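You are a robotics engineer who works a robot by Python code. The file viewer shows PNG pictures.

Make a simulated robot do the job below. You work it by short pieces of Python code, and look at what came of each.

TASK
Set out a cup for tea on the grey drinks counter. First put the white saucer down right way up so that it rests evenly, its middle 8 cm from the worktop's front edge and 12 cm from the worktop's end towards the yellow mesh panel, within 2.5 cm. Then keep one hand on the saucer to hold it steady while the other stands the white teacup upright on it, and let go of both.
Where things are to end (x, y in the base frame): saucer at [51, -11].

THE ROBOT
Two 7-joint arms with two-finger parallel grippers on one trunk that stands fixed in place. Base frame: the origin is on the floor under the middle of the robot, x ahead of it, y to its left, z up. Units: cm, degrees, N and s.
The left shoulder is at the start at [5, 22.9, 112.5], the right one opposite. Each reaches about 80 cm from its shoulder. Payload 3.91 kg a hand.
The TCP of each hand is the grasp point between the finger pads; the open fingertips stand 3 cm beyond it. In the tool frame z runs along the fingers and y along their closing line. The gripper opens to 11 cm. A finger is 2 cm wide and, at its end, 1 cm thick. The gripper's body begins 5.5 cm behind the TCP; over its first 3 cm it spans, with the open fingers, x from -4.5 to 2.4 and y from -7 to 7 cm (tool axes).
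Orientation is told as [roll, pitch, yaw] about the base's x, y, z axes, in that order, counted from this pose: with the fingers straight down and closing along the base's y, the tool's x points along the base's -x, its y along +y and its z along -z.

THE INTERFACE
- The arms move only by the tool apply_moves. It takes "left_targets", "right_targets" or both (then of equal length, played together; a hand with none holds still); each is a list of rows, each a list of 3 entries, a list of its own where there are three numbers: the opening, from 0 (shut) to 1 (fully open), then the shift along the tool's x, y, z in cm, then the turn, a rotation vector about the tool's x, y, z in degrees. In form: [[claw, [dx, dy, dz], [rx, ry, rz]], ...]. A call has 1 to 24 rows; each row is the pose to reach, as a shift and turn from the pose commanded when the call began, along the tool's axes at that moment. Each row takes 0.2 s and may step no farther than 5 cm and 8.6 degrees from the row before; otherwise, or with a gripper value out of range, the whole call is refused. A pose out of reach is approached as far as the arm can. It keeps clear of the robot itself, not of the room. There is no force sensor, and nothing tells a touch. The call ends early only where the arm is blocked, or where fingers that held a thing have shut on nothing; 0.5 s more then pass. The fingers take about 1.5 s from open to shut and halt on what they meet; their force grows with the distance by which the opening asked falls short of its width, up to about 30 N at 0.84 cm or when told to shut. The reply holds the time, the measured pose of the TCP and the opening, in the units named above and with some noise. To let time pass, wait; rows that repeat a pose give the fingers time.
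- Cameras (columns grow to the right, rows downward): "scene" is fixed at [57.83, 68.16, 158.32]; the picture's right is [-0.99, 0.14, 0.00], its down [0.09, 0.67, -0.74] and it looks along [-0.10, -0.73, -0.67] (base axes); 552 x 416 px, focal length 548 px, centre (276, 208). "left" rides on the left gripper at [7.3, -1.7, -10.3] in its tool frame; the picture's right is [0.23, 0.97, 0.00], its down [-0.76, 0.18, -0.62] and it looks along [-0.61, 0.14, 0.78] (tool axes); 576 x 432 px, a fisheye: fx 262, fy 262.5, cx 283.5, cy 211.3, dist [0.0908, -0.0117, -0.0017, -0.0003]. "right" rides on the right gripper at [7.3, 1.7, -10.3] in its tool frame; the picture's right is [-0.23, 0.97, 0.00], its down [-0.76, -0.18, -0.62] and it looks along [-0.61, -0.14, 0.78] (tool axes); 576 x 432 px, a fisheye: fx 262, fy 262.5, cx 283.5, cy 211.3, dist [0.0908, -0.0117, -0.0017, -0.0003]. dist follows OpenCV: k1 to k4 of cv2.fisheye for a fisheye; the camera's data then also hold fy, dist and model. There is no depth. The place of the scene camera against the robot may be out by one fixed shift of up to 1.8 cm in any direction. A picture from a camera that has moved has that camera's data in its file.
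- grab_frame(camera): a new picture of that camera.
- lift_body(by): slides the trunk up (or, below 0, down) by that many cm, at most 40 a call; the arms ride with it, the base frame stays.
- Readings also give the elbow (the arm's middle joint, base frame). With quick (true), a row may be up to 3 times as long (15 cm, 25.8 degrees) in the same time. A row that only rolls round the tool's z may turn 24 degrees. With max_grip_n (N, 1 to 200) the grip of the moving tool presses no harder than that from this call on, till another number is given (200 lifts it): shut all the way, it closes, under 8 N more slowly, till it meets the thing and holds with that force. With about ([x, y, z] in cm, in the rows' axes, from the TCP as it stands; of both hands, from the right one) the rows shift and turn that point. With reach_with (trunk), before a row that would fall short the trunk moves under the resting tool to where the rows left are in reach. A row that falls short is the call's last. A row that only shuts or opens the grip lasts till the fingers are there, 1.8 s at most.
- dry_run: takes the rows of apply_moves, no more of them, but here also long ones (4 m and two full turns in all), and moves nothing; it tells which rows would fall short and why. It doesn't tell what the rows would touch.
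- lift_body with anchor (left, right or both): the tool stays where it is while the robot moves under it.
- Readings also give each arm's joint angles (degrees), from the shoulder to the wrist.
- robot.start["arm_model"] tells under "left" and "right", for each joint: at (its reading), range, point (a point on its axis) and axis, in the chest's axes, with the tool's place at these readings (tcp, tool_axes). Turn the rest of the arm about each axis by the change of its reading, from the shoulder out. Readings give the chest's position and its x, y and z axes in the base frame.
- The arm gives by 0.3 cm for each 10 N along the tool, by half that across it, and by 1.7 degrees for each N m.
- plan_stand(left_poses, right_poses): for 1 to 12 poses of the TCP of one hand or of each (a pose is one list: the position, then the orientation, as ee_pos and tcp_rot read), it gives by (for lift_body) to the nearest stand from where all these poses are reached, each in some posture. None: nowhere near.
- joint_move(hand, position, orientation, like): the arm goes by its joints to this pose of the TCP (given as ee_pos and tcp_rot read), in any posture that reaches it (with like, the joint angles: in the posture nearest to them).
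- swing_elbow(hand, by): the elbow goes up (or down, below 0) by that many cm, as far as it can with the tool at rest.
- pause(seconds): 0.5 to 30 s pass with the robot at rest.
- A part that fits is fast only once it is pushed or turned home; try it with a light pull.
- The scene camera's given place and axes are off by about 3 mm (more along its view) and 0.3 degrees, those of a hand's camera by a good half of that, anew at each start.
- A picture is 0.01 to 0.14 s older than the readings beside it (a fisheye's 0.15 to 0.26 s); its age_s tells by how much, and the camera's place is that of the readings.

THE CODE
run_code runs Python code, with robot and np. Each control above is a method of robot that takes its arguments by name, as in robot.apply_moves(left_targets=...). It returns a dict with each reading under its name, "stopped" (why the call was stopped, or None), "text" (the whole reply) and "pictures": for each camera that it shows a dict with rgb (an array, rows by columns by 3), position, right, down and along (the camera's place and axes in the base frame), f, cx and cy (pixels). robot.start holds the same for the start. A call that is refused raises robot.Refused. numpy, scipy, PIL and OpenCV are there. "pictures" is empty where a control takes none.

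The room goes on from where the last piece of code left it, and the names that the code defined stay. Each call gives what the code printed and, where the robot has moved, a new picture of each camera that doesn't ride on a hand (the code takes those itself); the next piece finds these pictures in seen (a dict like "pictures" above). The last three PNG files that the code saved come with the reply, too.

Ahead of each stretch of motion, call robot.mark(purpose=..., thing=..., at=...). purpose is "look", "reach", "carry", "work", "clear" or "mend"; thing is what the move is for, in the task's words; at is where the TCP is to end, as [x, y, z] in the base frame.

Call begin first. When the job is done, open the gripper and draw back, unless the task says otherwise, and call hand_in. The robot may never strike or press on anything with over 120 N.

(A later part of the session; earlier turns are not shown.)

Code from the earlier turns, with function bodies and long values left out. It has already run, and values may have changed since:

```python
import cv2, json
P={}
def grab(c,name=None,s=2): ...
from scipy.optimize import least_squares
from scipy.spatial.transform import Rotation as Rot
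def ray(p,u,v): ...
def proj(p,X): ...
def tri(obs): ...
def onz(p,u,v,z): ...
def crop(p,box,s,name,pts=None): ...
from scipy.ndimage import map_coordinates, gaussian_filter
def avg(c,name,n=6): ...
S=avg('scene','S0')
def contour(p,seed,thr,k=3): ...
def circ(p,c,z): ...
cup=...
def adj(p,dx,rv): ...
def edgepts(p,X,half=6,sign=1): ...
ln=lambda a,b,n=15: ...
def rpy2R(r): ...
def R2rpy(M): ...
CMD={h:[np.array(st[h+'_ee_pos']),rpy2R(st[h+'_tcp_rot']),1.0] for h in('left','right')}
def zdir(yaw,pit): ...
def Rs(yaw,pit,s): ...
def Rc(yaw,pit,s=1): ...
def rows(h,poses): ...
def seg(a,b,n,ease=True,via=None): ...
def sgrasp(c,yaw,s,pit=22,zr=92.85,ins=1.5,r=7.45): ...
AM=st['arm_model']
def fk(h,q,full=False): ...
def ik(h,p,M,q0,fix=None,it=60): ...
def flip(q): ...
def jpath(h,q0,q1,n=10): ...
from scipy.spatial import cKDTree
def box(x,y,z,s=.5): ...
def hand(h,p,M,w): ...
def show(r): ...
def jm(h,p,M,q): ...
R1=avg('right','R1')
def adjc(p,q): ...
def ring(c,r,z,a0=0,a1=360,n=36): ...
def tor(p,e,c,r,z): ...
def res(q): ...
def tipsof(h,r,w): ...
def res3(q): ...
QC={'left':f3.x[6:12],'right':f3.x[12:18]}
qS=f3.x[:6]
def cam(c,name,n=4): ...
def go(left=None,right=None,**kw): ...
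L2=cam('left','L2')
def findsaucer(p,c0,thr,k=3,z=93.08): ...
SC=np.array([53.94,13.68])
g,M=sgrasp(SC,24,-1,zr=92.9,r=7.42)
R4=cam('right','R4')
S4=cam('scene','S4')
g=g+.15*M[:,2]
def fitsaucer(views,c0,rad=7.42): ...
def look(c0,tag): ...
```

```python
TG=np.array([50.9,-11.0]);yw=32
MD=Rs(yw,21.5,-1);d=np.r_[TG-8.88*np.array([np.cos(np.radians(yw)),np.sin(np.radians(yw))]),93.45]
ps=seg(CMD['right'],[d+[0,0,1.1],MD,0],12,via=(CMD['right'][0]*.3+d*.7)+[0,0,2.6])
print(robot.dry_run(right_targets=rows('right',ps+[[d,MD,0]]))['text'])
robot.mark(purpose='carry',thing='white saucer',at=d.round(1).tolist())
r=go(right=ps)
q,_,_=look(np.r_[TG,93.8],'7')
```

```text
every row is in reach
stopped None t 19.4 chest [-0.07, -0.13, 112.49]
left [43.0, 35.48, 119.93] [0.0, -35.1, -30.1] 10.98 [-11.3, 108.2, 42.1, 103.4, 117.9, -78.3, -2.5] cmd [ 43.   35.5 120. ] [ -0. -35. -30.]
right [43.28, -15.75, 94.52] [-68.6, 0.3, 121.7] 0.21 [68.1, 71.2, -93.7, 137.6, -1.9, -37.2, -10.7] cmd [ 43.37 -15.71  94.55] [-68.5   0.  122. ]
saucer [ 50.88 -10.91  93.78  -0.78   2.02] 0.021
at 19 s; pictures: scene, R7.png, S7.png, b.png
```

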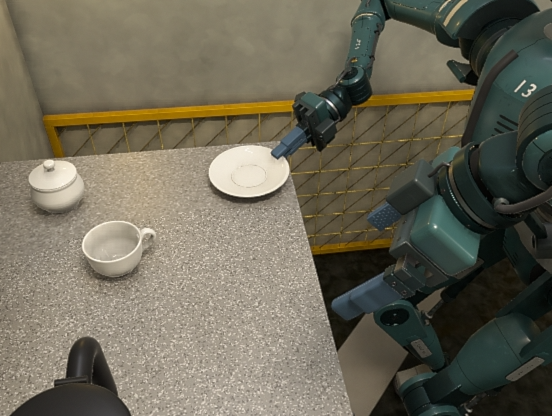

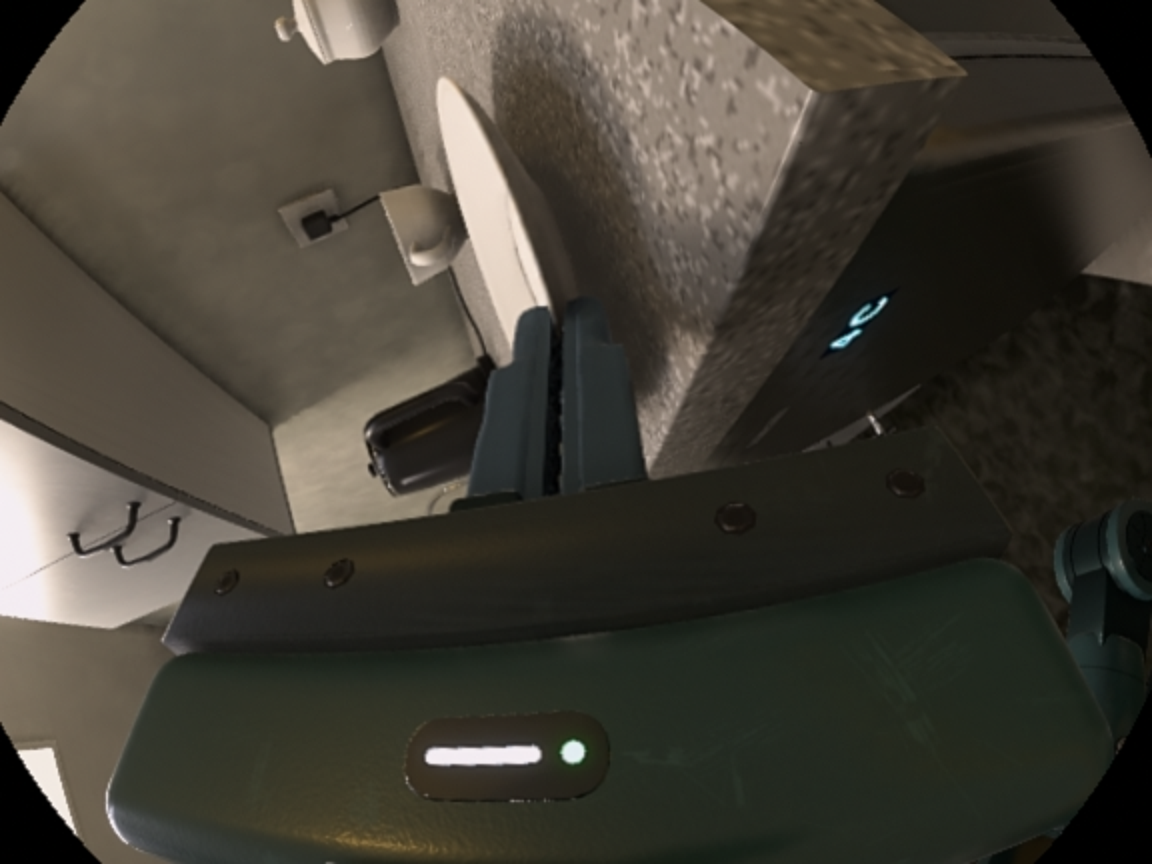

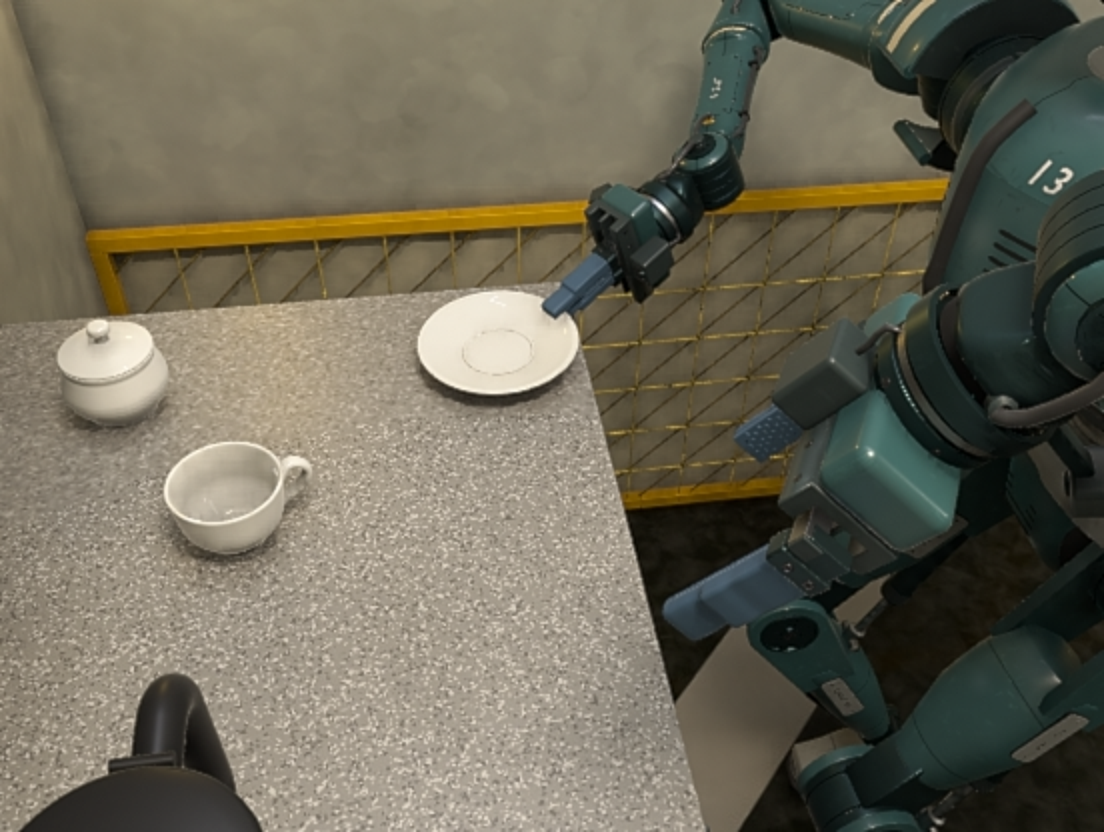

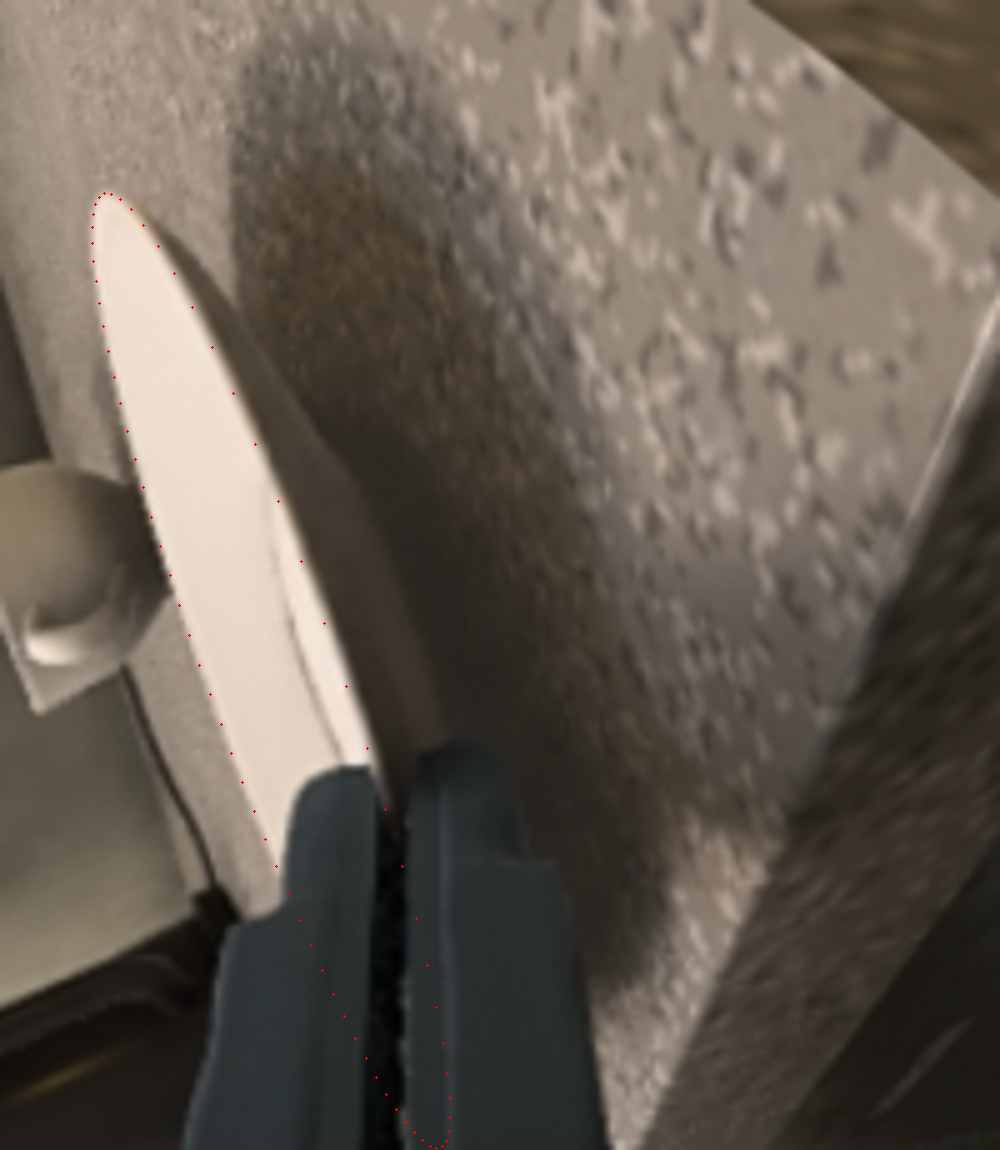

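```python
d[2]=93.52
r=go(right=seg(CMD['right'],[d,MD,0],4))
q,S8,R8=look(np.r_[TG,93.1],'8')
CUP=np.array([73.5,7.78])
crop(R8,(175,75,255,160),10,'a',proj(R8,np.vstack([ring(CUP,4.36,97.3),ring(CUP,4.1,95),ring(CUP,2.3,91)])))
```

```text
stopped None t 20.5 chest [-0.11, -0.13, 112.5]
left [42.97, 35.47, 119.95] [0.1, -35.1, -30.2] 10.98 [-11.3, 108.2, 42.1, 103.4, 117.9, -78.3, -2.5] cmd [ 43.   35.5 120. ] [ -0. -35. -30.]
right [43.3, -15.75, 93.5] [-69.0, 0.1, 122.2] 0.17 [65.8, 71.1, -93.4, 136.4, -5.6, -35.6, -8.8] cmd [ 43.37 -15.71  93.52] [-68.5   0.  122. ]
saucer [ 50.88 -11.1   92.95  -0.2    1.28] 0.04
at 20 s; pictures: scene, S8.png, b.png, a.png
```

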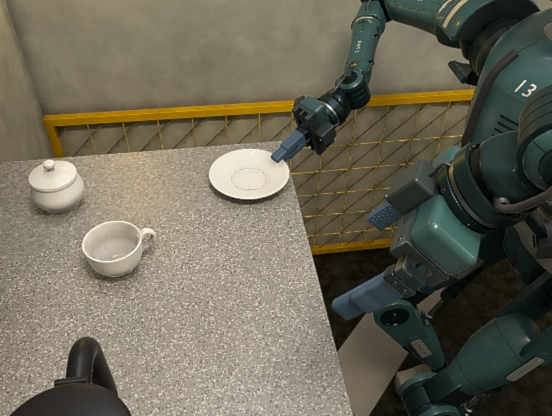

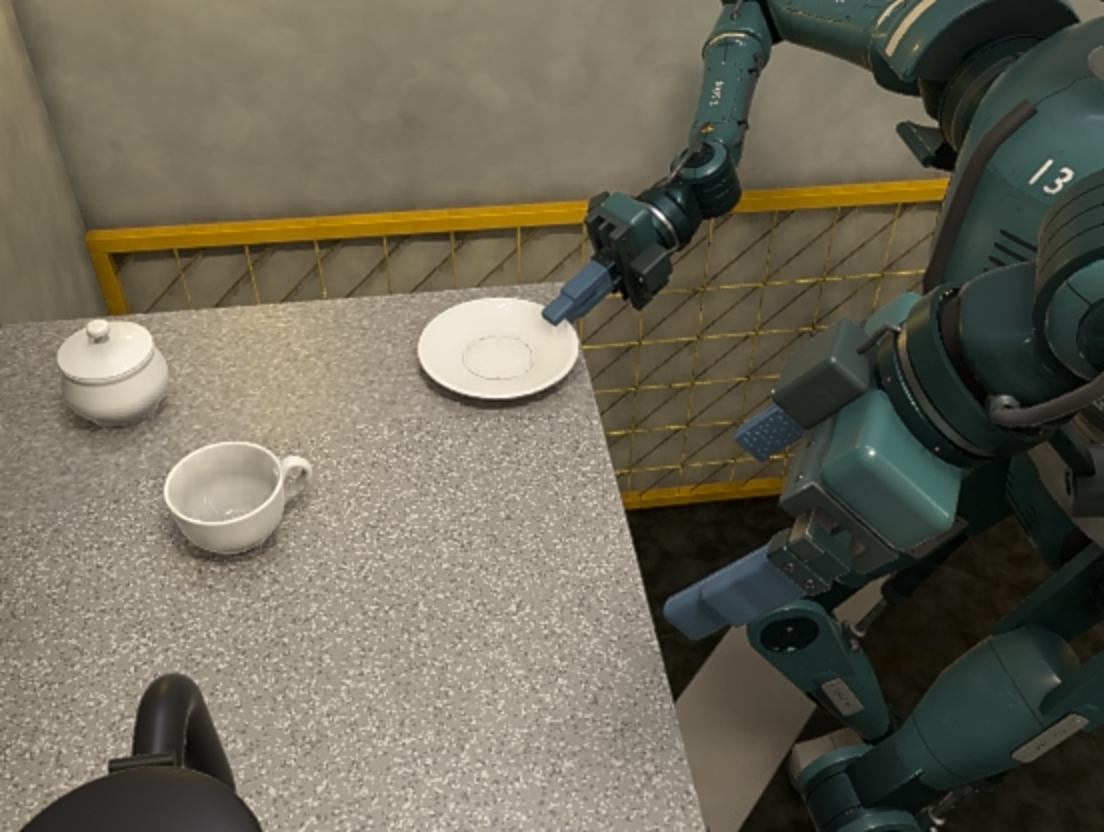

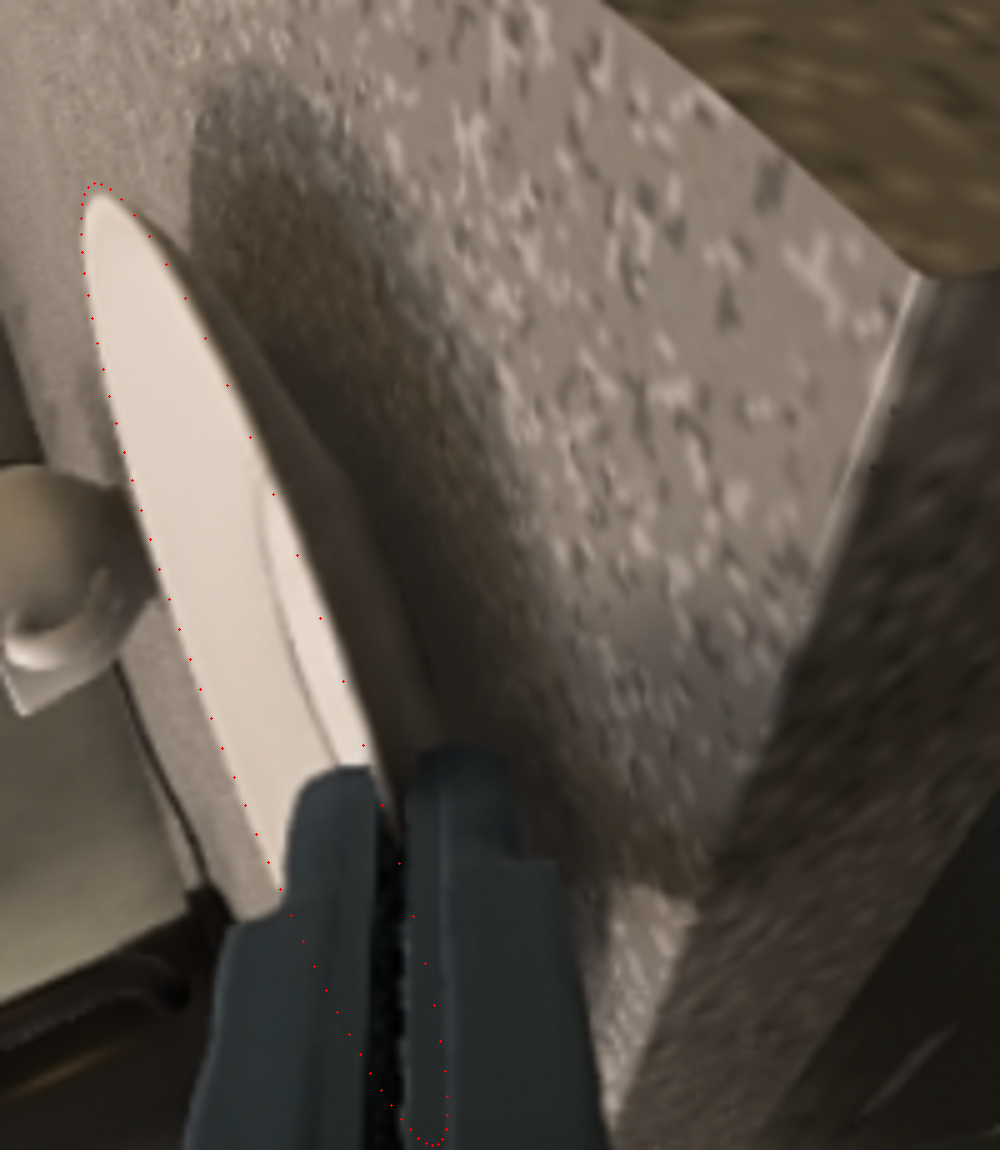

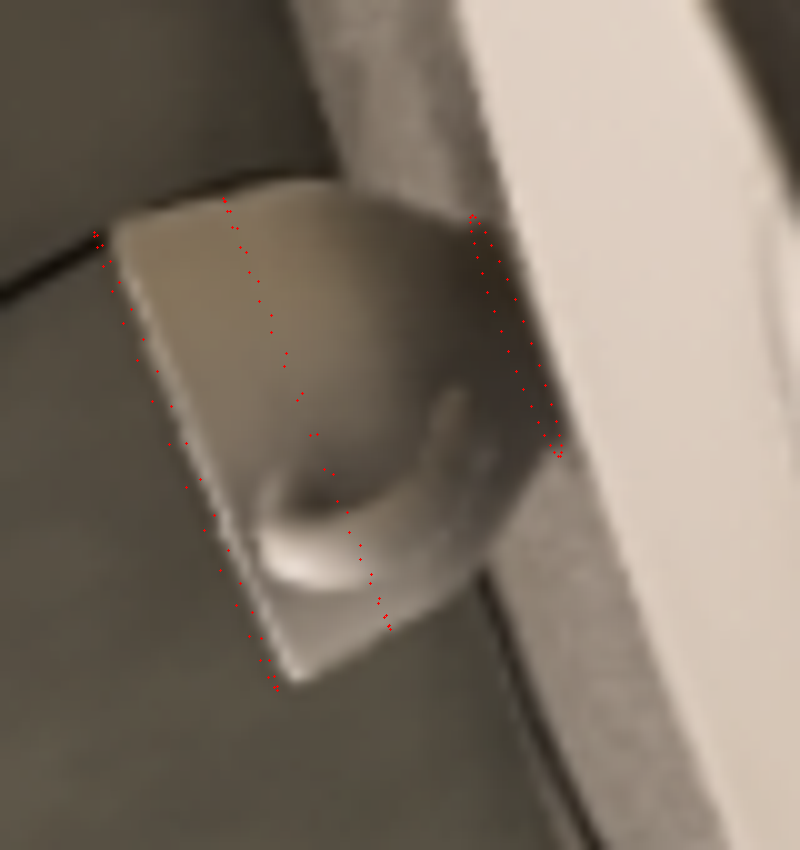

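```python
def rimedges(p,q,n=90,half=3,skip=None):
    X=ring((0,0),7.42,0,n=n)@Rot.from_rotvec(np.radians([q[3],q[4],0])).as_matrix().T+q[:3]
    gI=gaussian_filter(cv2.cvtColor(p['rgb'],cv2.COLOR_RGB2GRAY).astype(float),.4)
    uv=proj(p,X);t=np.roll(uv,-1,0)-np.roll(uv,1,0);t/=np.linalg.norm(t,axis=1)[:,None];nn=np.stack([-t[:,1],t[:,0]],1)
    nn*=np.sign(((uv-uv.mean(0))*nn).sum(1))[:,None];s=np.arange(-half,half+.01,.1);o=[]
    for i,(a,m) in enumerate(zip(uv,nn)):
        ang=360*i/n
        if skip and any(a0<=ang<=a1 for a0,a1 in skip):continue
        pr=map_coordinates(gI,[a[1]+s*m[1]-.5,a[0]+s*m[0]-.5],order=3);gr=np.gradient(pr);k=np.argmin(gr)
        if gr[k]<-1 and 2<k<len(s)-3:o.append(a+s[k]*m)
    return np.array(o)
def refit(tag,q,sk=((150,225),)):
    s=adj(P['S'+tag],qS[:3],qS[3:]);rr=adjc(P['R'+tag],QC['right'])
    return fitsaucer([(s,rimedges(s,q,skip=[(190,245)])),(rr,rimedges(rr,q,skip=[(85,230)]))],q[:3])
print('resting free',refit('4',np.r_[SC,93.08,0,0]));print('pinched',refit('5',np.r_[54.12,13.69,93.13,.15,-.5]))
print('hover',refit('7',np.r_[50.88,-10.91,93.78,-.78,2]));print('now',refit('8',q))
CUP=np.array([73.6,7.55])
MC=Rc(-18,50,1);gc=np.r_[CUP,96.4]-1.0*MC[:,2];MP=Rc(-48,50,1);dc=np.r_[TG,96.9]-1.0*MP[:,2]
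pc=gc-8*MC[:,2]+[0,0,1]
ps=seg(CMD['left'],[pc,MC,1],12)
print(robot.dry_run(left_targets=rows('left',ps+[[gc,MC,1],[gc+[0,0,5],MC,1],[dc+[0,0,4],MP,1],[dc,MP,1]]))['text'])
ql=np.array(r['left_joint angles'])
np.set_printoptions(precision=1)
for j3 in(-70,-90,-110):
    qq,e=ik('left',pc,MC,[95,20,j3,65,75,-55,25],fix=2);print(qq,e);jpath('left',ql,qq,8)
np.set_printoptions(precision=2)
```

```text
resting free (array([53.95, 13.65, 93.03, -0.47, -0.32]), np.float64(0.022))
pinched (array([54.13, 13.7 , 93.09, -0.03, -0.9 ]), np.float64(0.023))
hover (array([ 50.89, -10.9 ,  93.73,  -1.01,   1.37]), np.float64(0.021))
now (array([ 50.83, -11.06,  92.94,  -0.19,   0.47]), np.float64(0.039))
left hand would fall short: row 10, 11, 12, 13, 14, 15, 16 (row 10: joint 1, 2 at its end (1 is at the shoulder); short by 3.0 cm and 1.0 degrees; another posture of the arm reaches the last pose; with reach_with the robot looks for a place from which the rows are in reach)
[ 86.   20.9 -70.   68.1  61.2 -69.9  27.7] 0.0004032686220438595
   0.0 [ 43.   35.5 120. ] z [ 5.  -2.9 -8.2] off 0.0 elb [  8.6  51.9 122.9] wr [ 33.6  41.  135.6]
   0.1 [ 44.   43.7 117. ] z [ 5.9 -2.8 -7.6] off 8.8 elb [  6.7  53.5 117.4] wr [ 32.9  49.  131.4]
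   0.2 [ 45.8  48.2 111.5] z [ 6.2 -3.  -7.2] off 15.6 elb [  7.2  53.9 111.5] wr [ 34.   53.9 125.2]
   0.4 [ 49.2  48.1 105.3] z [ 6.2 -3.5 -7.1] off 20.3 elb [ 10.1  52.9 106.3] wr [ 37.5  54.8 118.7]
   0.5 [ 53.9  43.7 100.2] z [ 5.8 -4.  -7.1] off 22.2 elb [ 14.9  50.7 102.7] wr [ 42.9  51.4 113.7]
   0.6 [59.  36.1 97.6] z [ 5.3 -4.4 -7.3] off 20.2 elb [ 20.7  47.3 101.4] wr [ 48.9  44.4 111.4]
   0.8 [63.3 26.8 97.7] z [ 5.  -4.2 -7.6] off 15.1 elb [ 26.5  43.  102.6] wr [ 53.8  34.8 112.1]
   0.9 [ 66.3  17.5 100.1] z [ 5.2 -3.3 -7.9] off 8.0 elb [ 31.4  37.8 106. ] wr [ 56.5  23.9 115. ]
   1.0 [ 68.1   9.3 104.3] z [ 6.1 -2.  -7.7] off 0.0 elb [ 34.6  32.2 111.1] wr [ 56.5  13.1 118.8]
[ 97.1  22.8 -90.   68.1  74.9 -59.9  32.2] 0.0018022653715827847
   0.0 [ 43.   35.5 120. ] z [ 5.  -2.9 -8.2] off 0.0 elb [  8.6  51.9 122.9] wr [ 33.6  41.  135.6]
   0.1 [ 44.1  43.3 116.6] z [ 5.8 -3.1 -7.5] off 8.6 elb [  6.6  53.5 117.5] wr [ 33.1  49.1 131. ]
   0.2 [ 46.2  47.  110.9] z [ 6.1 -3.5 -7.1] off 15.1 elb [  7.3  53.9 111.7] wr [ 34.6  53.7 124.3]
   0.4 [ 50.   45.9 104.8] z [ 6.1 -4.2 -6.8] off 19.4 elb [ 10.5  52.9 106.8] wr [ 38.5  53.9 117.7]
   0.5 [ 54.9  40.4 100.2] z [ 5.6 -4.8 -6.7] off 20.2 elb [ 15.6  50.8 103.8] wr [ 44.2  49.6 112.9]
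   0.6 [59.7 32.  98. ] z [ 5.  -5.1 -6.9] off 17.5 elb [ 21.6  47.5 103.3] wr [ 50.1  41.8 111.2]
   0.8 [63.3 22.9 98.3] z [ 4.7 -4.8 -7.4] off 12.3 elb [ 27.4  43.3 105.5] wr [ 54.4  32.  112.3]
   0.9 [ 65.9  14.9 100.3] z [ 5.  -3.7 -7.8] off 6.3 elb [ 31.8  38.4 110. ] wr [ 56.5  22.  115.2]
   1.0 [ 68.1   9.3 104.3] z [ 6.1 -2.  -7.7] off 0.0 elb [ 34.1  33.  116.1] wr [ 56.5  13.1 118.8]
[ 108.1   20.9 -110.    68.1   89.5  -49.2   33.9] 0.0004412344937220694
   0.0 [ 43.   35.5 120. ] z [ 5.  -2.9 -8.2] off 0.0 elb [  8.6  51.9 122.9] wr [ 33.6  41.  135.6]
   0.1 [ 44.3  42.9 116.2] z [ 5.8 -3.4 -7.4] off 8.5 elb [  6.5  53.5 117.3] wr [ 33.3  49.4 130.3]
   0.2 [ 46.7  45.7 110.1] z [ 6.1 -4.1 -6.8] off 14.7 elb [  7.5  53.8 111.4] wr [ 35.2  53.6 123. ]
   0.4 [ 50.9  43.1 104. ] z [ 5.9 -5.  -6.3] off 18.4 elb [ 11.2  52.8 106.7] wr [ 39.8  52.7 116. ]
   0.5 [55.9 36.  99.8] z [ 5.3 -5.8 -6.2] off 18.0 elb [ 16.8  50.4 104.2] wr [ 45.8  47.1 111.5]
   0.6 [60.1 26.7 98.1] z [ 4.6 -6.1 -6.5] off 14.3 elb [ 23.1  46.9 104.7] wr [ 51.4  38.3 110.3]
   0.8 [63.  17.8 98.2] z [ 4.2 -5.6 -7.2] off 9.6 elb [ 28.7  42.5 108.2] wr [ 55.   28.4 111.8]
   0.9 [ 65.3  11.7 100. ] z [ 4.7 -4.1 -7.8] off 5.4 elb [ 32.3  37.6 114. ] wr [ 56.4  19.5 114.8]
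   1.0 [ 68.1   9.3 104.3] z [ 6.1 -2.  -7.7] off 0.0 elb [ 33.4  32.2 121. ] wr [ 56.5  13.1 118.8]
at 20 s; pictures: scene
```

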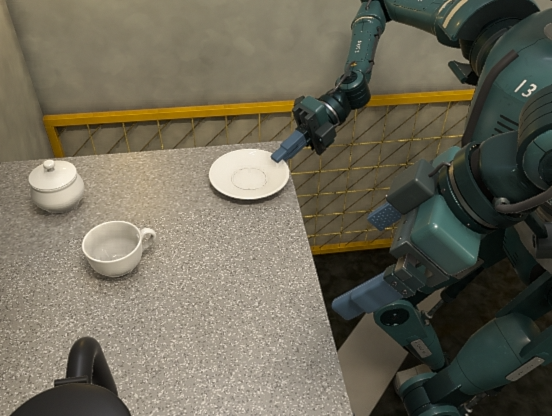

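```python
R1a=adjc(R1,QC['right'])
K=tri([(L2,434.5,236),(R1a,156.5,166.5)]);print('knob',K,'handle',tri([(L2,346,207),(R1a,152,118)]),onz(L2,367,110,92.5),onz(L2,467,112,92.5))
K=K[0]
def kclear(H):
    a=np.hypot(np.maximum(np.hypot(*(H[:,:2]-K[:2]).T)-9,0),np.maximum(H[:,2]-K[2],0))
    b=np.hypot(np.maximum(np.hypot(*(H[:,:2]-[71.7,35.5]).T)-2.5,0),np.maximum(H[:,2]-112,0))
    return min(a.min(),b.min())
np.set_printoptions(precision=1)
rg=np.array(AM['left']['range'])
for p in[(56,15,112),(60,12,113),(63,11,112),(62,11,116),(58,10,110)]:
    p=np.array(p,float);print(p)
    for j3 in(-50,-70,-90,-110,-130):
        qq,e=ik('left',p,MC,[95,20,j3,85,75,-65,25],fix=2)
        a=fk('left',ql)[0];u=(p-a)/np.linalg.norm(p-a);off=[];zs=[];kc=[];cz=[]
        for t in np.linspace(0,1,21):
            X,Mx=fk('left',ql+(qq-ql)*t);dd=X-a;off.append(np.linalg.norm(dd-u*np.clip(dd@u,0,np.linalg.norm(p-a))));zs.append(X[2])
            H=hand('left',X,Mx,11);kc.append(kclear(H));cz.append(H[:,2].min()-91)
        print('  ',qq,'off %.1f sink %.1f kettle %.1f counter %.1f'%(max(off),p[2]-min(zs),min(kc),min(cz)),'oldbranch' if qq[0]>114 and qq[1]>33 else '')
np.set_printoptions(precision=2)
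```

```text
knob (array([ 72.26,  48.17, 114.45]), [0.3, 0.3]) handle (array([ 71.97,  34.6 , 109.86]), [0.12, 0.12]) [69.78 37.93 92.5 ] [70.89 55.78 92.5 ]
[ 56.  15. 112.]
   [ 80.4  35.2 -50.  100.7  61.3 -93.6  34.6] off 14.9 sink 6.2 kettle 10.5 counter 9.9 
   [ 94.6  41.7 -70.  100.7  71.7 -81.4  39.9] off 13.3 sink 4.9 kettle 11.0 counter 11.0 
   [109.7  43.7 -90.  100.7  80.3 -70.1  42.8] off 12.1 sink 4.0 kettle 11.4 counter 11.5 
   [ 124.8   41.7 -110.   100.7   89.1  -58.6   44. ] off 11.1 sink 3.3 kettle 12.0 counter 11.8 oldbranch
   [ 139.    35.2 -130.   100.7  100.6  -45.4   42.6] off 10.0 sink 2.9 kettle 12.4 counter 12.0 oldbranch
[ 60.  12. 113.]
   [ 82.6  26.1 -50.   88.5  56.8 -92.8  30.5] off 17.4 sink 8.5 kettle 7.6 counter 8.3 
   [ 95.4  32.6 -70.   88.5  69.8 -81.   36.5] off 15.6 sink 7.1 kettle 8.5 counter 9.4 
   [109.2  34.6 -90.   88.5  81.  -69.4  39.6] off 14.1 sink 6.1 kettle 9.1 counter 10.0 
   [ 122.9   32.6 -110.    88.5   92.6  -57.4   40.4] off 12.9 sink 5.5 kettle 9.6 counter 10.3 
   [ 135.7   26.1 -130.    88.5  107.9  -44.3   37.3] off 11.5 sink 5.1 kettle 10.5 counter 10.4 
[ 63.  11. 112.]
   [ 82.4  21.8 -50.   80.5  53.8 -89.8  26.7] off 19.5 sink 9.1 kettle 5.6 counter 6.5 
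   [ 94.1  28.  -70.   80.5  67.9 -78.7  32.9] off 17.6 sink 7.8 kettle 6.4 counter 7.5 
   [106.9  30.  -90.   80.5  80.4 -67.4  36.2] off 16.0 sink 7.0 kettle 7.2 counter 8.0 
   [ 119.6   28.  -110.    80.5   93.6  -55.8   36.9] off 14.6 sink 6.5 kettle 8.0 counter 8.2 
   [ 131.4   21.8 -130.    80.5  110.6  -43.4   33.4] off 13.2 sink 6.2 kettle 9.1 counter 8.1 
[ 62.  11. 116.]
   [ 87.6  21.4 -50.   79.3  56.9 -93.   27.1] off 18.2 sink 10.8 kettle 5.8 counter 8.7 
   [ 99.1  27.5 -70.   79.3  71.5 -81.7  32.6] off 16.4 sink 9.5 kettle 6.6 counter 9.7 
   [111.7  29.5 -90.   79.3  84.6 -70.4  35.1] off 15.0 sink 8.7 kettle 7.3 counter 10.2 
   [ 124.3   27.5 -110.    79.3   98.4  -58.8   34.7] off 13.8 sink 8.3 kettle 8.1 counter 10.3 
   [ 135.9   21.4 -130.    79.3  116.1  -46.8   30.1] off 12.5 sink 8.1 kettle 9.3 counter 10.2 
[ 58.  10. 110.]
   [ 77.7  25.6 -50.   95.3  53.3 -93.7  35.2] off 17.8 sink 7.4 kettle 9.4 counter 6.5 
   [ 91.5  32.6 -70.   95.3  65.7 -81.3  42.5] off 15.8 sink 5.6 kettle 10.0 counter 7.9 
   [106.3  34.7 -90.   95.3  76.  -69.1  46.9] off 14.2 sink 4.4 kettle 10.4 counter 8.8 
   [ 121.    32.6 -110.    95.3   86.3  -56.5   49.1] off 12.7 sink 3.4 kettle 10.9 counter 9.5 
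   [ 134.8   25.6 -130.    95.3   99.8  -42.1   48.1] off 11.3 sink 2.5 kettle 11.5 counter 10.0
at 20 s; pictures: none, as the robot has not moved
```

```python
p=np.array([58.5,11,109.5]);qq,e=ik('left',p,MC,[105,30,-100,90,80,-65,45],fix=2);print(qq)
robot.mark(purpose='reach',thing='white teacup',at=gc.round(1).tolist())
r=jm('left',p,MC,qq)
L9=cam('left','L9');S9=cam('scene','S9')
uv=proj(L9,np.r_[CUP,95])[0].astype(int)
crop(L9,(uv[0]-70,uv[1]-60,uv[0]+70,uv[1]+60),8,'a',proj(L9,np.vstack([ring(CUP,4.36,97.0),ring(CUP,2.3,91)])));print(uv)
```

```text
[ 112.81   35.4  -100.     94.91   80.72  -62.3    46.76]
stopped None t 25.1 chest [0.07, 0.08, 112.49]
left [58.48, 10.96, 109.57] [0.2, -39.8, -18.1] 10.98 [110.1, 35.5, -96.3, 94.7, 79.0, -64.7, 46.2] cmd [ 58.5  11.  109.5] [  0. -40. -18.]
right [43.32, -15.75, 93.45] [-68.9, -0.1, 122.2] 0.17 [67.4, 71.0, -95.3, 136.3, -6.1, -35.6, -7.7] cmd [ 43.37 -15.71  93.52] [-68.5   0.  122. ]
[290 118]
at 25 s; pictures: scene, L9.png, S9.png, a.png
```

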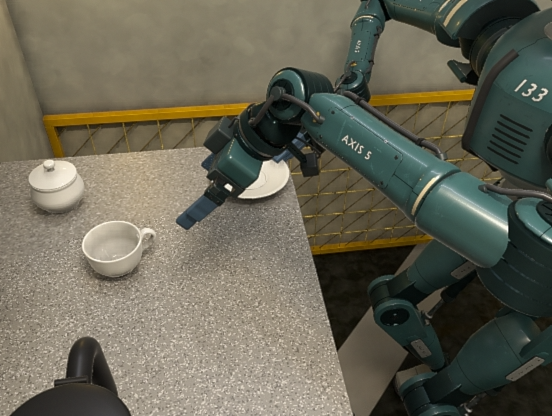

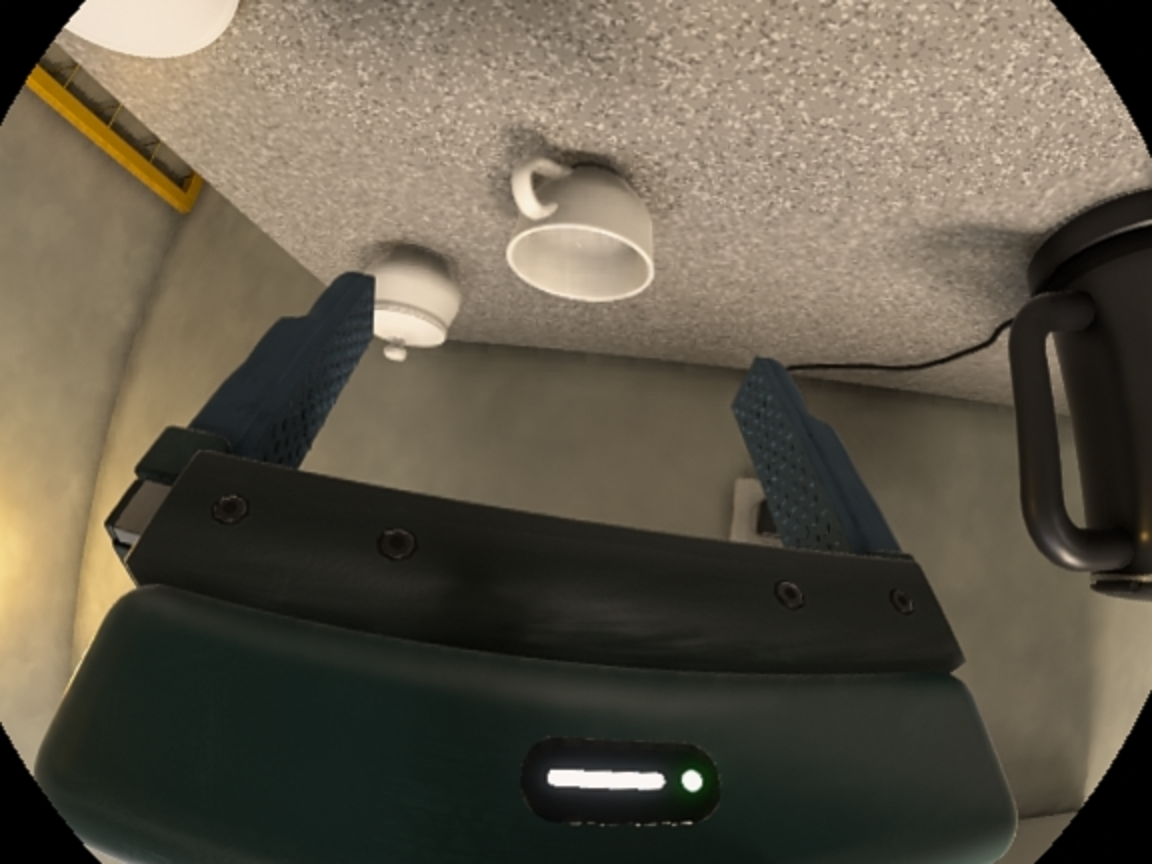

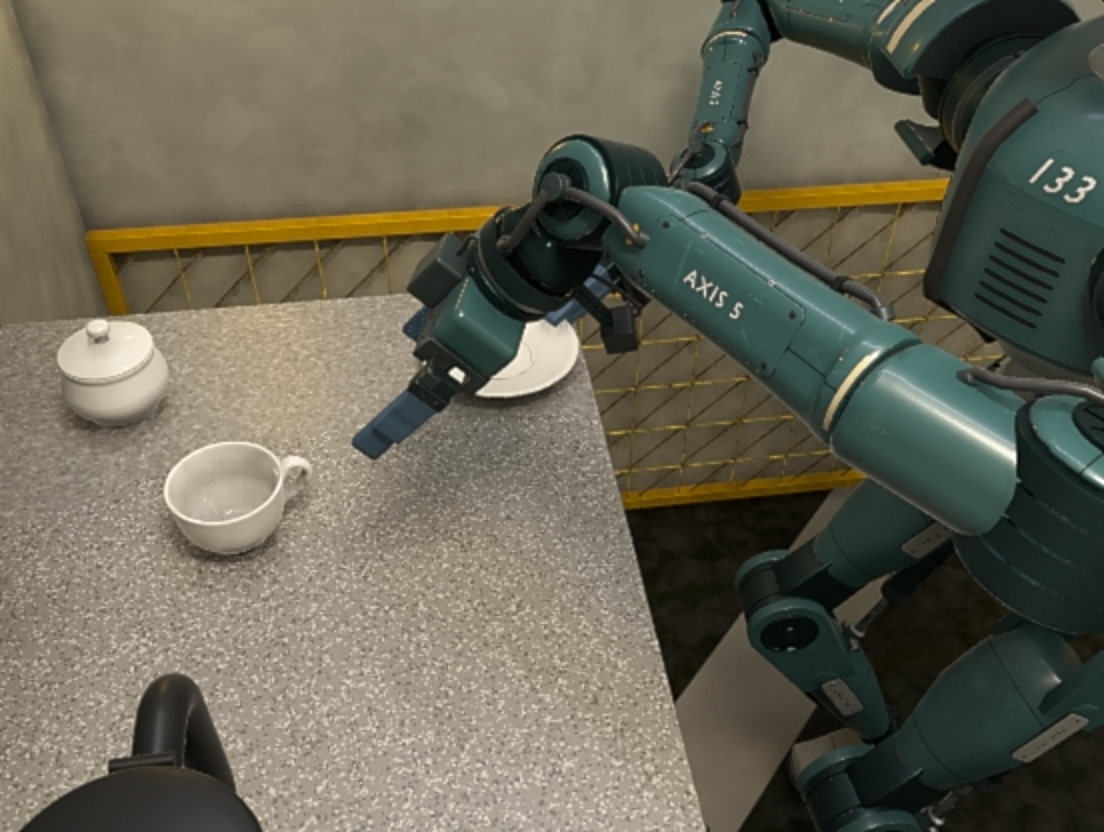

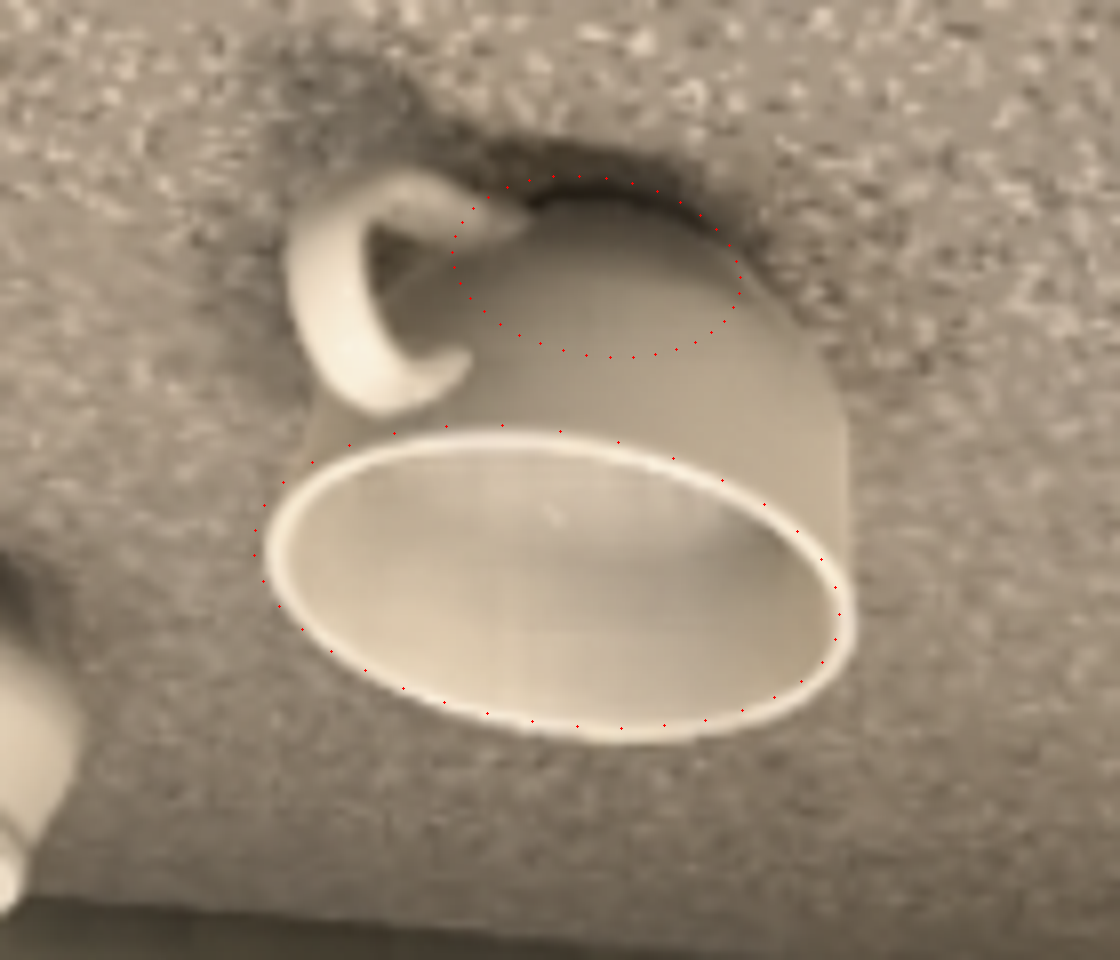

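```python
CUP=np.array([73.6,7.75]);TG=np.array([50.85,-11.05])
TR=cKDTree(hand('right',d,MD,.3))
for zz,bk in((96.2,1.0),(96.0,.8),(96.2,1.2)):
    o=[]
    for yaw in(-30,-36,-42,-48,-55,-65):
        Mx=Rc(yaw,50,1);px=np.r_[TG,zz+.45]-bk*Mx[:,2];H=hand('left',px,Mx,10);fi=(H-px)@Mx[:,2]>-5
        o.append((yaw,round(TR.query(H[fi])[0].min(),1),round(TR.query(H[~fi])[0].min(),1)))
    print(zz,bk,np.array(o).tolist())
gc=np.r_[CUP,96.2]-1.0*MC[:,2];MP=Rc(-42,50,1);dc=np.r_[TG,96.65]-1.0*MP[:,2]
pc=gc-5.5*MC[:,2]
ps=seg(CMD['left'],[pc,MC,1],6,via=pc-5*MC[:,2])
print(robot.dry_run(left_targets=rows('left',ps+[[gc,MC,1],[gc+[0,0,5],MC,1]]+seg([gc+[0,0,5],MC,1],[dc+[0,0,4],MP,1],8)+[[dc,MP,1],[dc-12*MP[:,2],MP,1]]))['text'])
```

```text
96.2 1.0 [[-30.0, 2.3, 2.0], [-36.0, 1.9, 2.7], [-42.0, 1.5, 3.3], [-48.0, 1.0, 3.8], [-55.0, 0.8, 4.2], [-65.0, 0.8, 4.9]]
96.0 0.8 [[-30.0, 2.2, 1.9], [-36.0, 1.7, 2.6], [-42.0, 1.3, 3.3], [-48.0, 0.9, 3.8], [-55.0, 0.5, 4.2], [-65.0, 0.5, 4.8]]
96.2 1.2 [[-30.0, 2.3, 1.9], [-36.0, 1.9, 2.7], [-42.0, 1.5, 3.3], [-48.0, 1.1, 3.8], [-55.0, 1.0, 4.3], [-65.0, 0.9, 5.0]]
every row is in reach
at 25 s; pictures: scene
```

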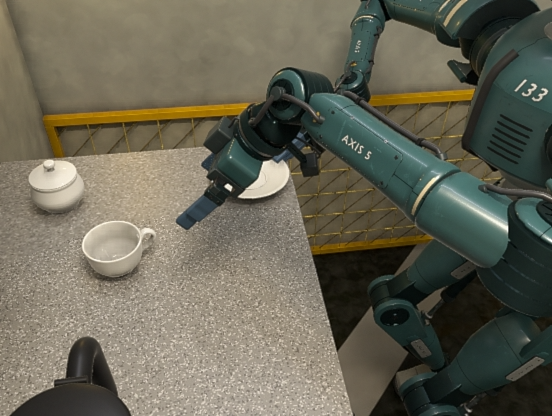

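```python
robot.mark(purpose='reach',thing='white teacup',at=gc.round(1).tolist())
r=go(left=ps)
L10=cam('left','L10');S10=cam('scene','S10')
crop(L10,(150,60,430,260),4,'a',proj(L10,np.vstack([ring(CUP,4.33,97.1),ring(CUP,2.2,91)])))
```

```text
stopped None t 26.7 chest [0.07, 0.09, 112.45]
left [69.49, 8.98, 101.05] [0.1, -39.8, -17.9] 10.98 [97.6, 20.2, -97.9, 63.5, 79.1, -53.1, 31.6] cmd [ 69.63   9.04 101.18] [  0. -40. -18.]
right [43.31, -15.76, 93.46] [-68.9, -0.1, 122.2] 0.17 [67.5, 71.0, -95.3, 136.3, -6.0, -35.6, -7.8] cmd [ 43.37 -15.71  93.52] [-68.5   0.  122. ]
at 27 s; pictures: scene, L10.png, S10.png, a.png
```

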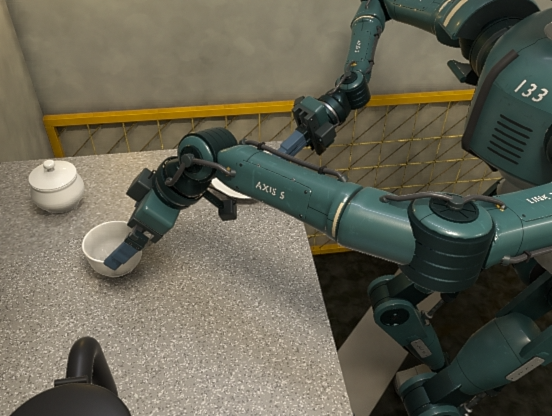

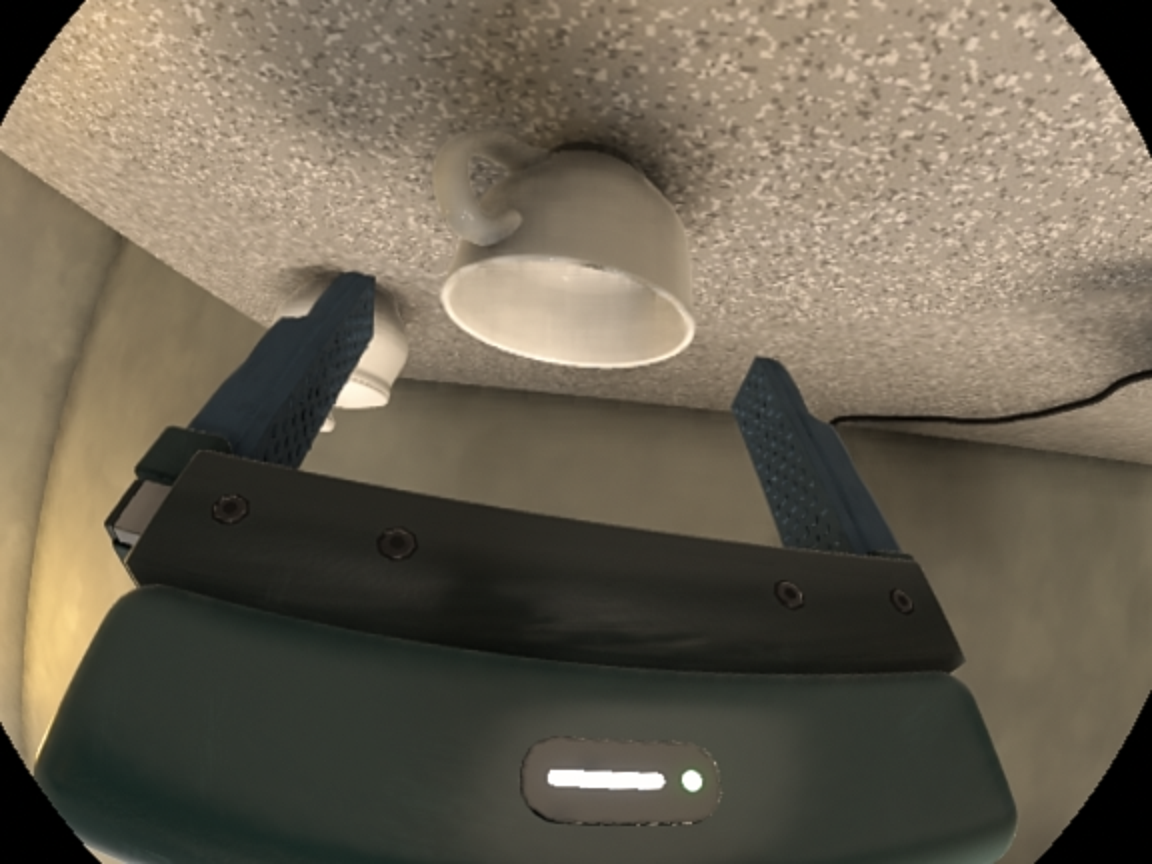

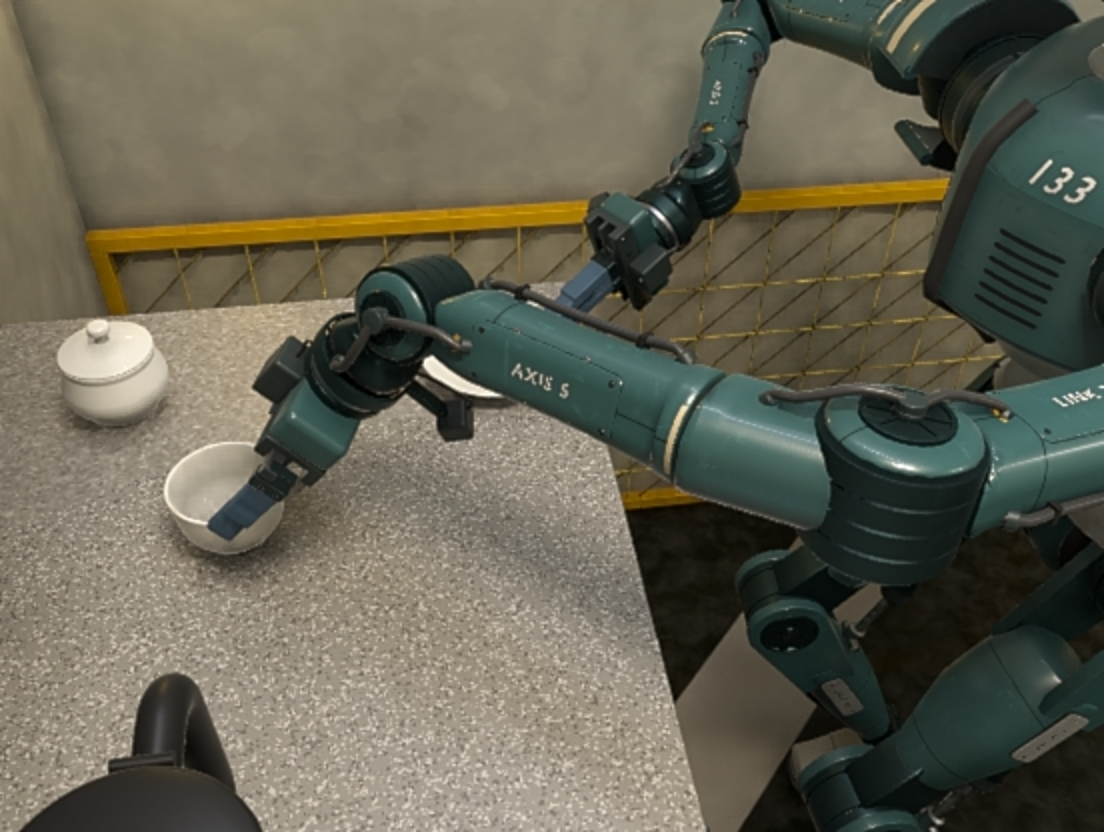

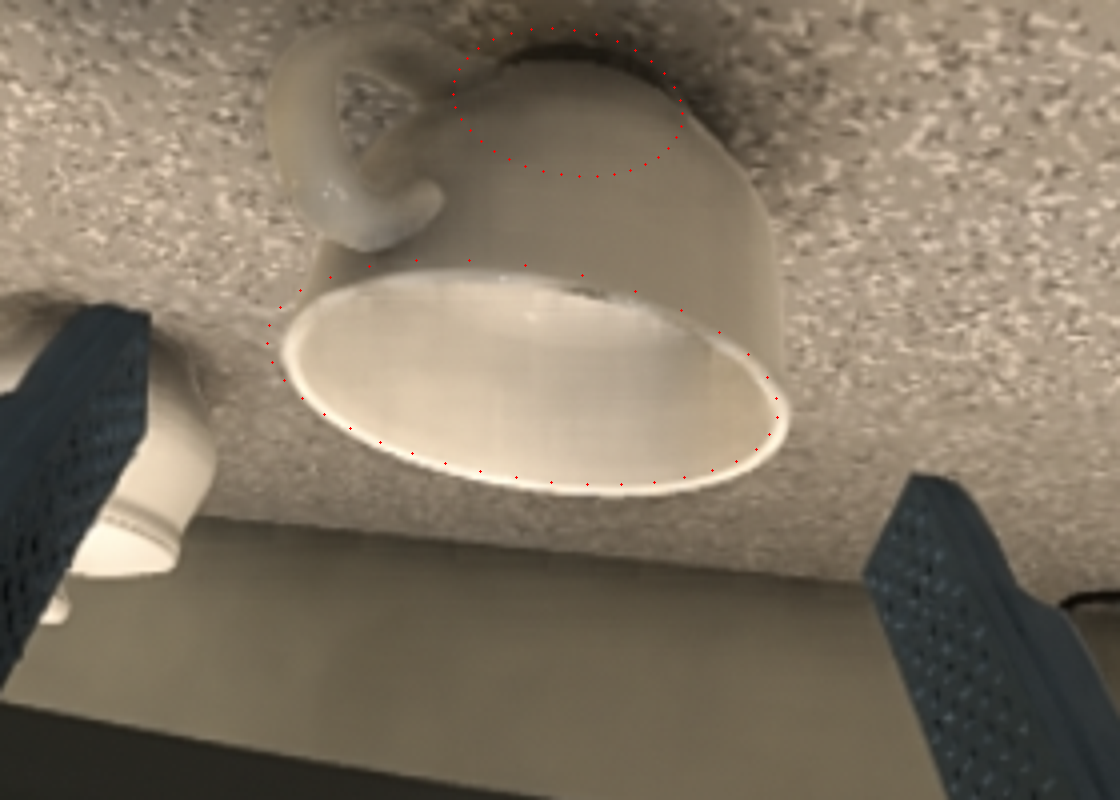

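```python
c10=np.array([(281,350),(300,308),(350,282),(430,271),(520,274),(620,293),(710,328),(765,368),(791,415),(775,455),(720,484),(630,497),(540,493),(440,472),(350,433),(297,390)])/4+[150,60]
c9=np.array([(265,552),(290,495),(370,448),(500,428),(620,443),(740,482),(825,545),(857,620),(830,680),(750,726),(640,743),(520,732),(400,695),(305,630)])/8+[220,58]
Sb=adj(S,qS[:3],qS[3:])
fc=least_squares(lambda q:np.r_[(tor(L10,c10,q[:2],q[3]-.12,q[2])-.12)*2,tor(L9,c9,q[:2],q[3]-.12,q[2])-.12,(tor(Sb,cup,q[:2],q[3]-.12,q[2])-.12)*.7],[73.6,7.8,97.1,4.33])
print(fc.x,np.std(fc.fun))
assert np.linalg.norm(fc.x[:2]-CUP)<.7
CUP=fc.x[:2];gc=np.r_[CUP,96.25]-1.0*MC[:,2]+[.1,.05,0]
r=go(left=seg(CMD['left'],[gc,MC,1],4))
assert r['stopped'] is None
r=go(left=[[gc,MC,0]],max_grip_n=16)
L11=cam('left','L11');R11=cam('right','R11')
crop(R11,(165,65,265,170),9,'a',proj(R11,np.vstack([ring(CUP,4.33,97.1),ring(CUP,2.1,91)])))
```

```text
[73.46  7.97 97.32  4.29] 0.09199808949272696
stopped None t 27.9 chest [0.07, 0.09, 112.45]
left [72.78, 8.31, 96.98] [0.1, -39.8, -18.1] 10.98 [91.7, 12.7, -96.3, 48.3, 80.6, -49.1, 23.1] cmd [72.95  8.22 97.02] [  0. -40. -18.]
right [43.31, -15.75, 93.46] [-68.9, 0.0, 122.2] 0.17 [67.5, 71.0, -95.3, 136.3, -6.0, -35.6, -7.8] cmd [ 43.37 -15.71  93.52] [-68.5   0.  122. ]
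stopped None t 29.5 chest [0.07, 0.08, 112.45]
left [72.87, 8.3, 96.86] [0.1, -39.8, -18.1] 8.72 [91.6, 12.6, -96.3, 48.0, 80.6, -49.1, 23.0] cmd [72.95  8.22 97.02] [  0. -40. -18.]
right [43.31, -15.75, 93.46] [-68.9, 0.0, 122.2] 0.17 [67.5, 71.0, -95.3, 136.3, -6.1, -35.6, -7.8] cmd [ 43.37 -15.71  93.52] [-68.5   0.  122. ]
at 30 s; pictures: scene, L11.png, R11.png, a.png
```

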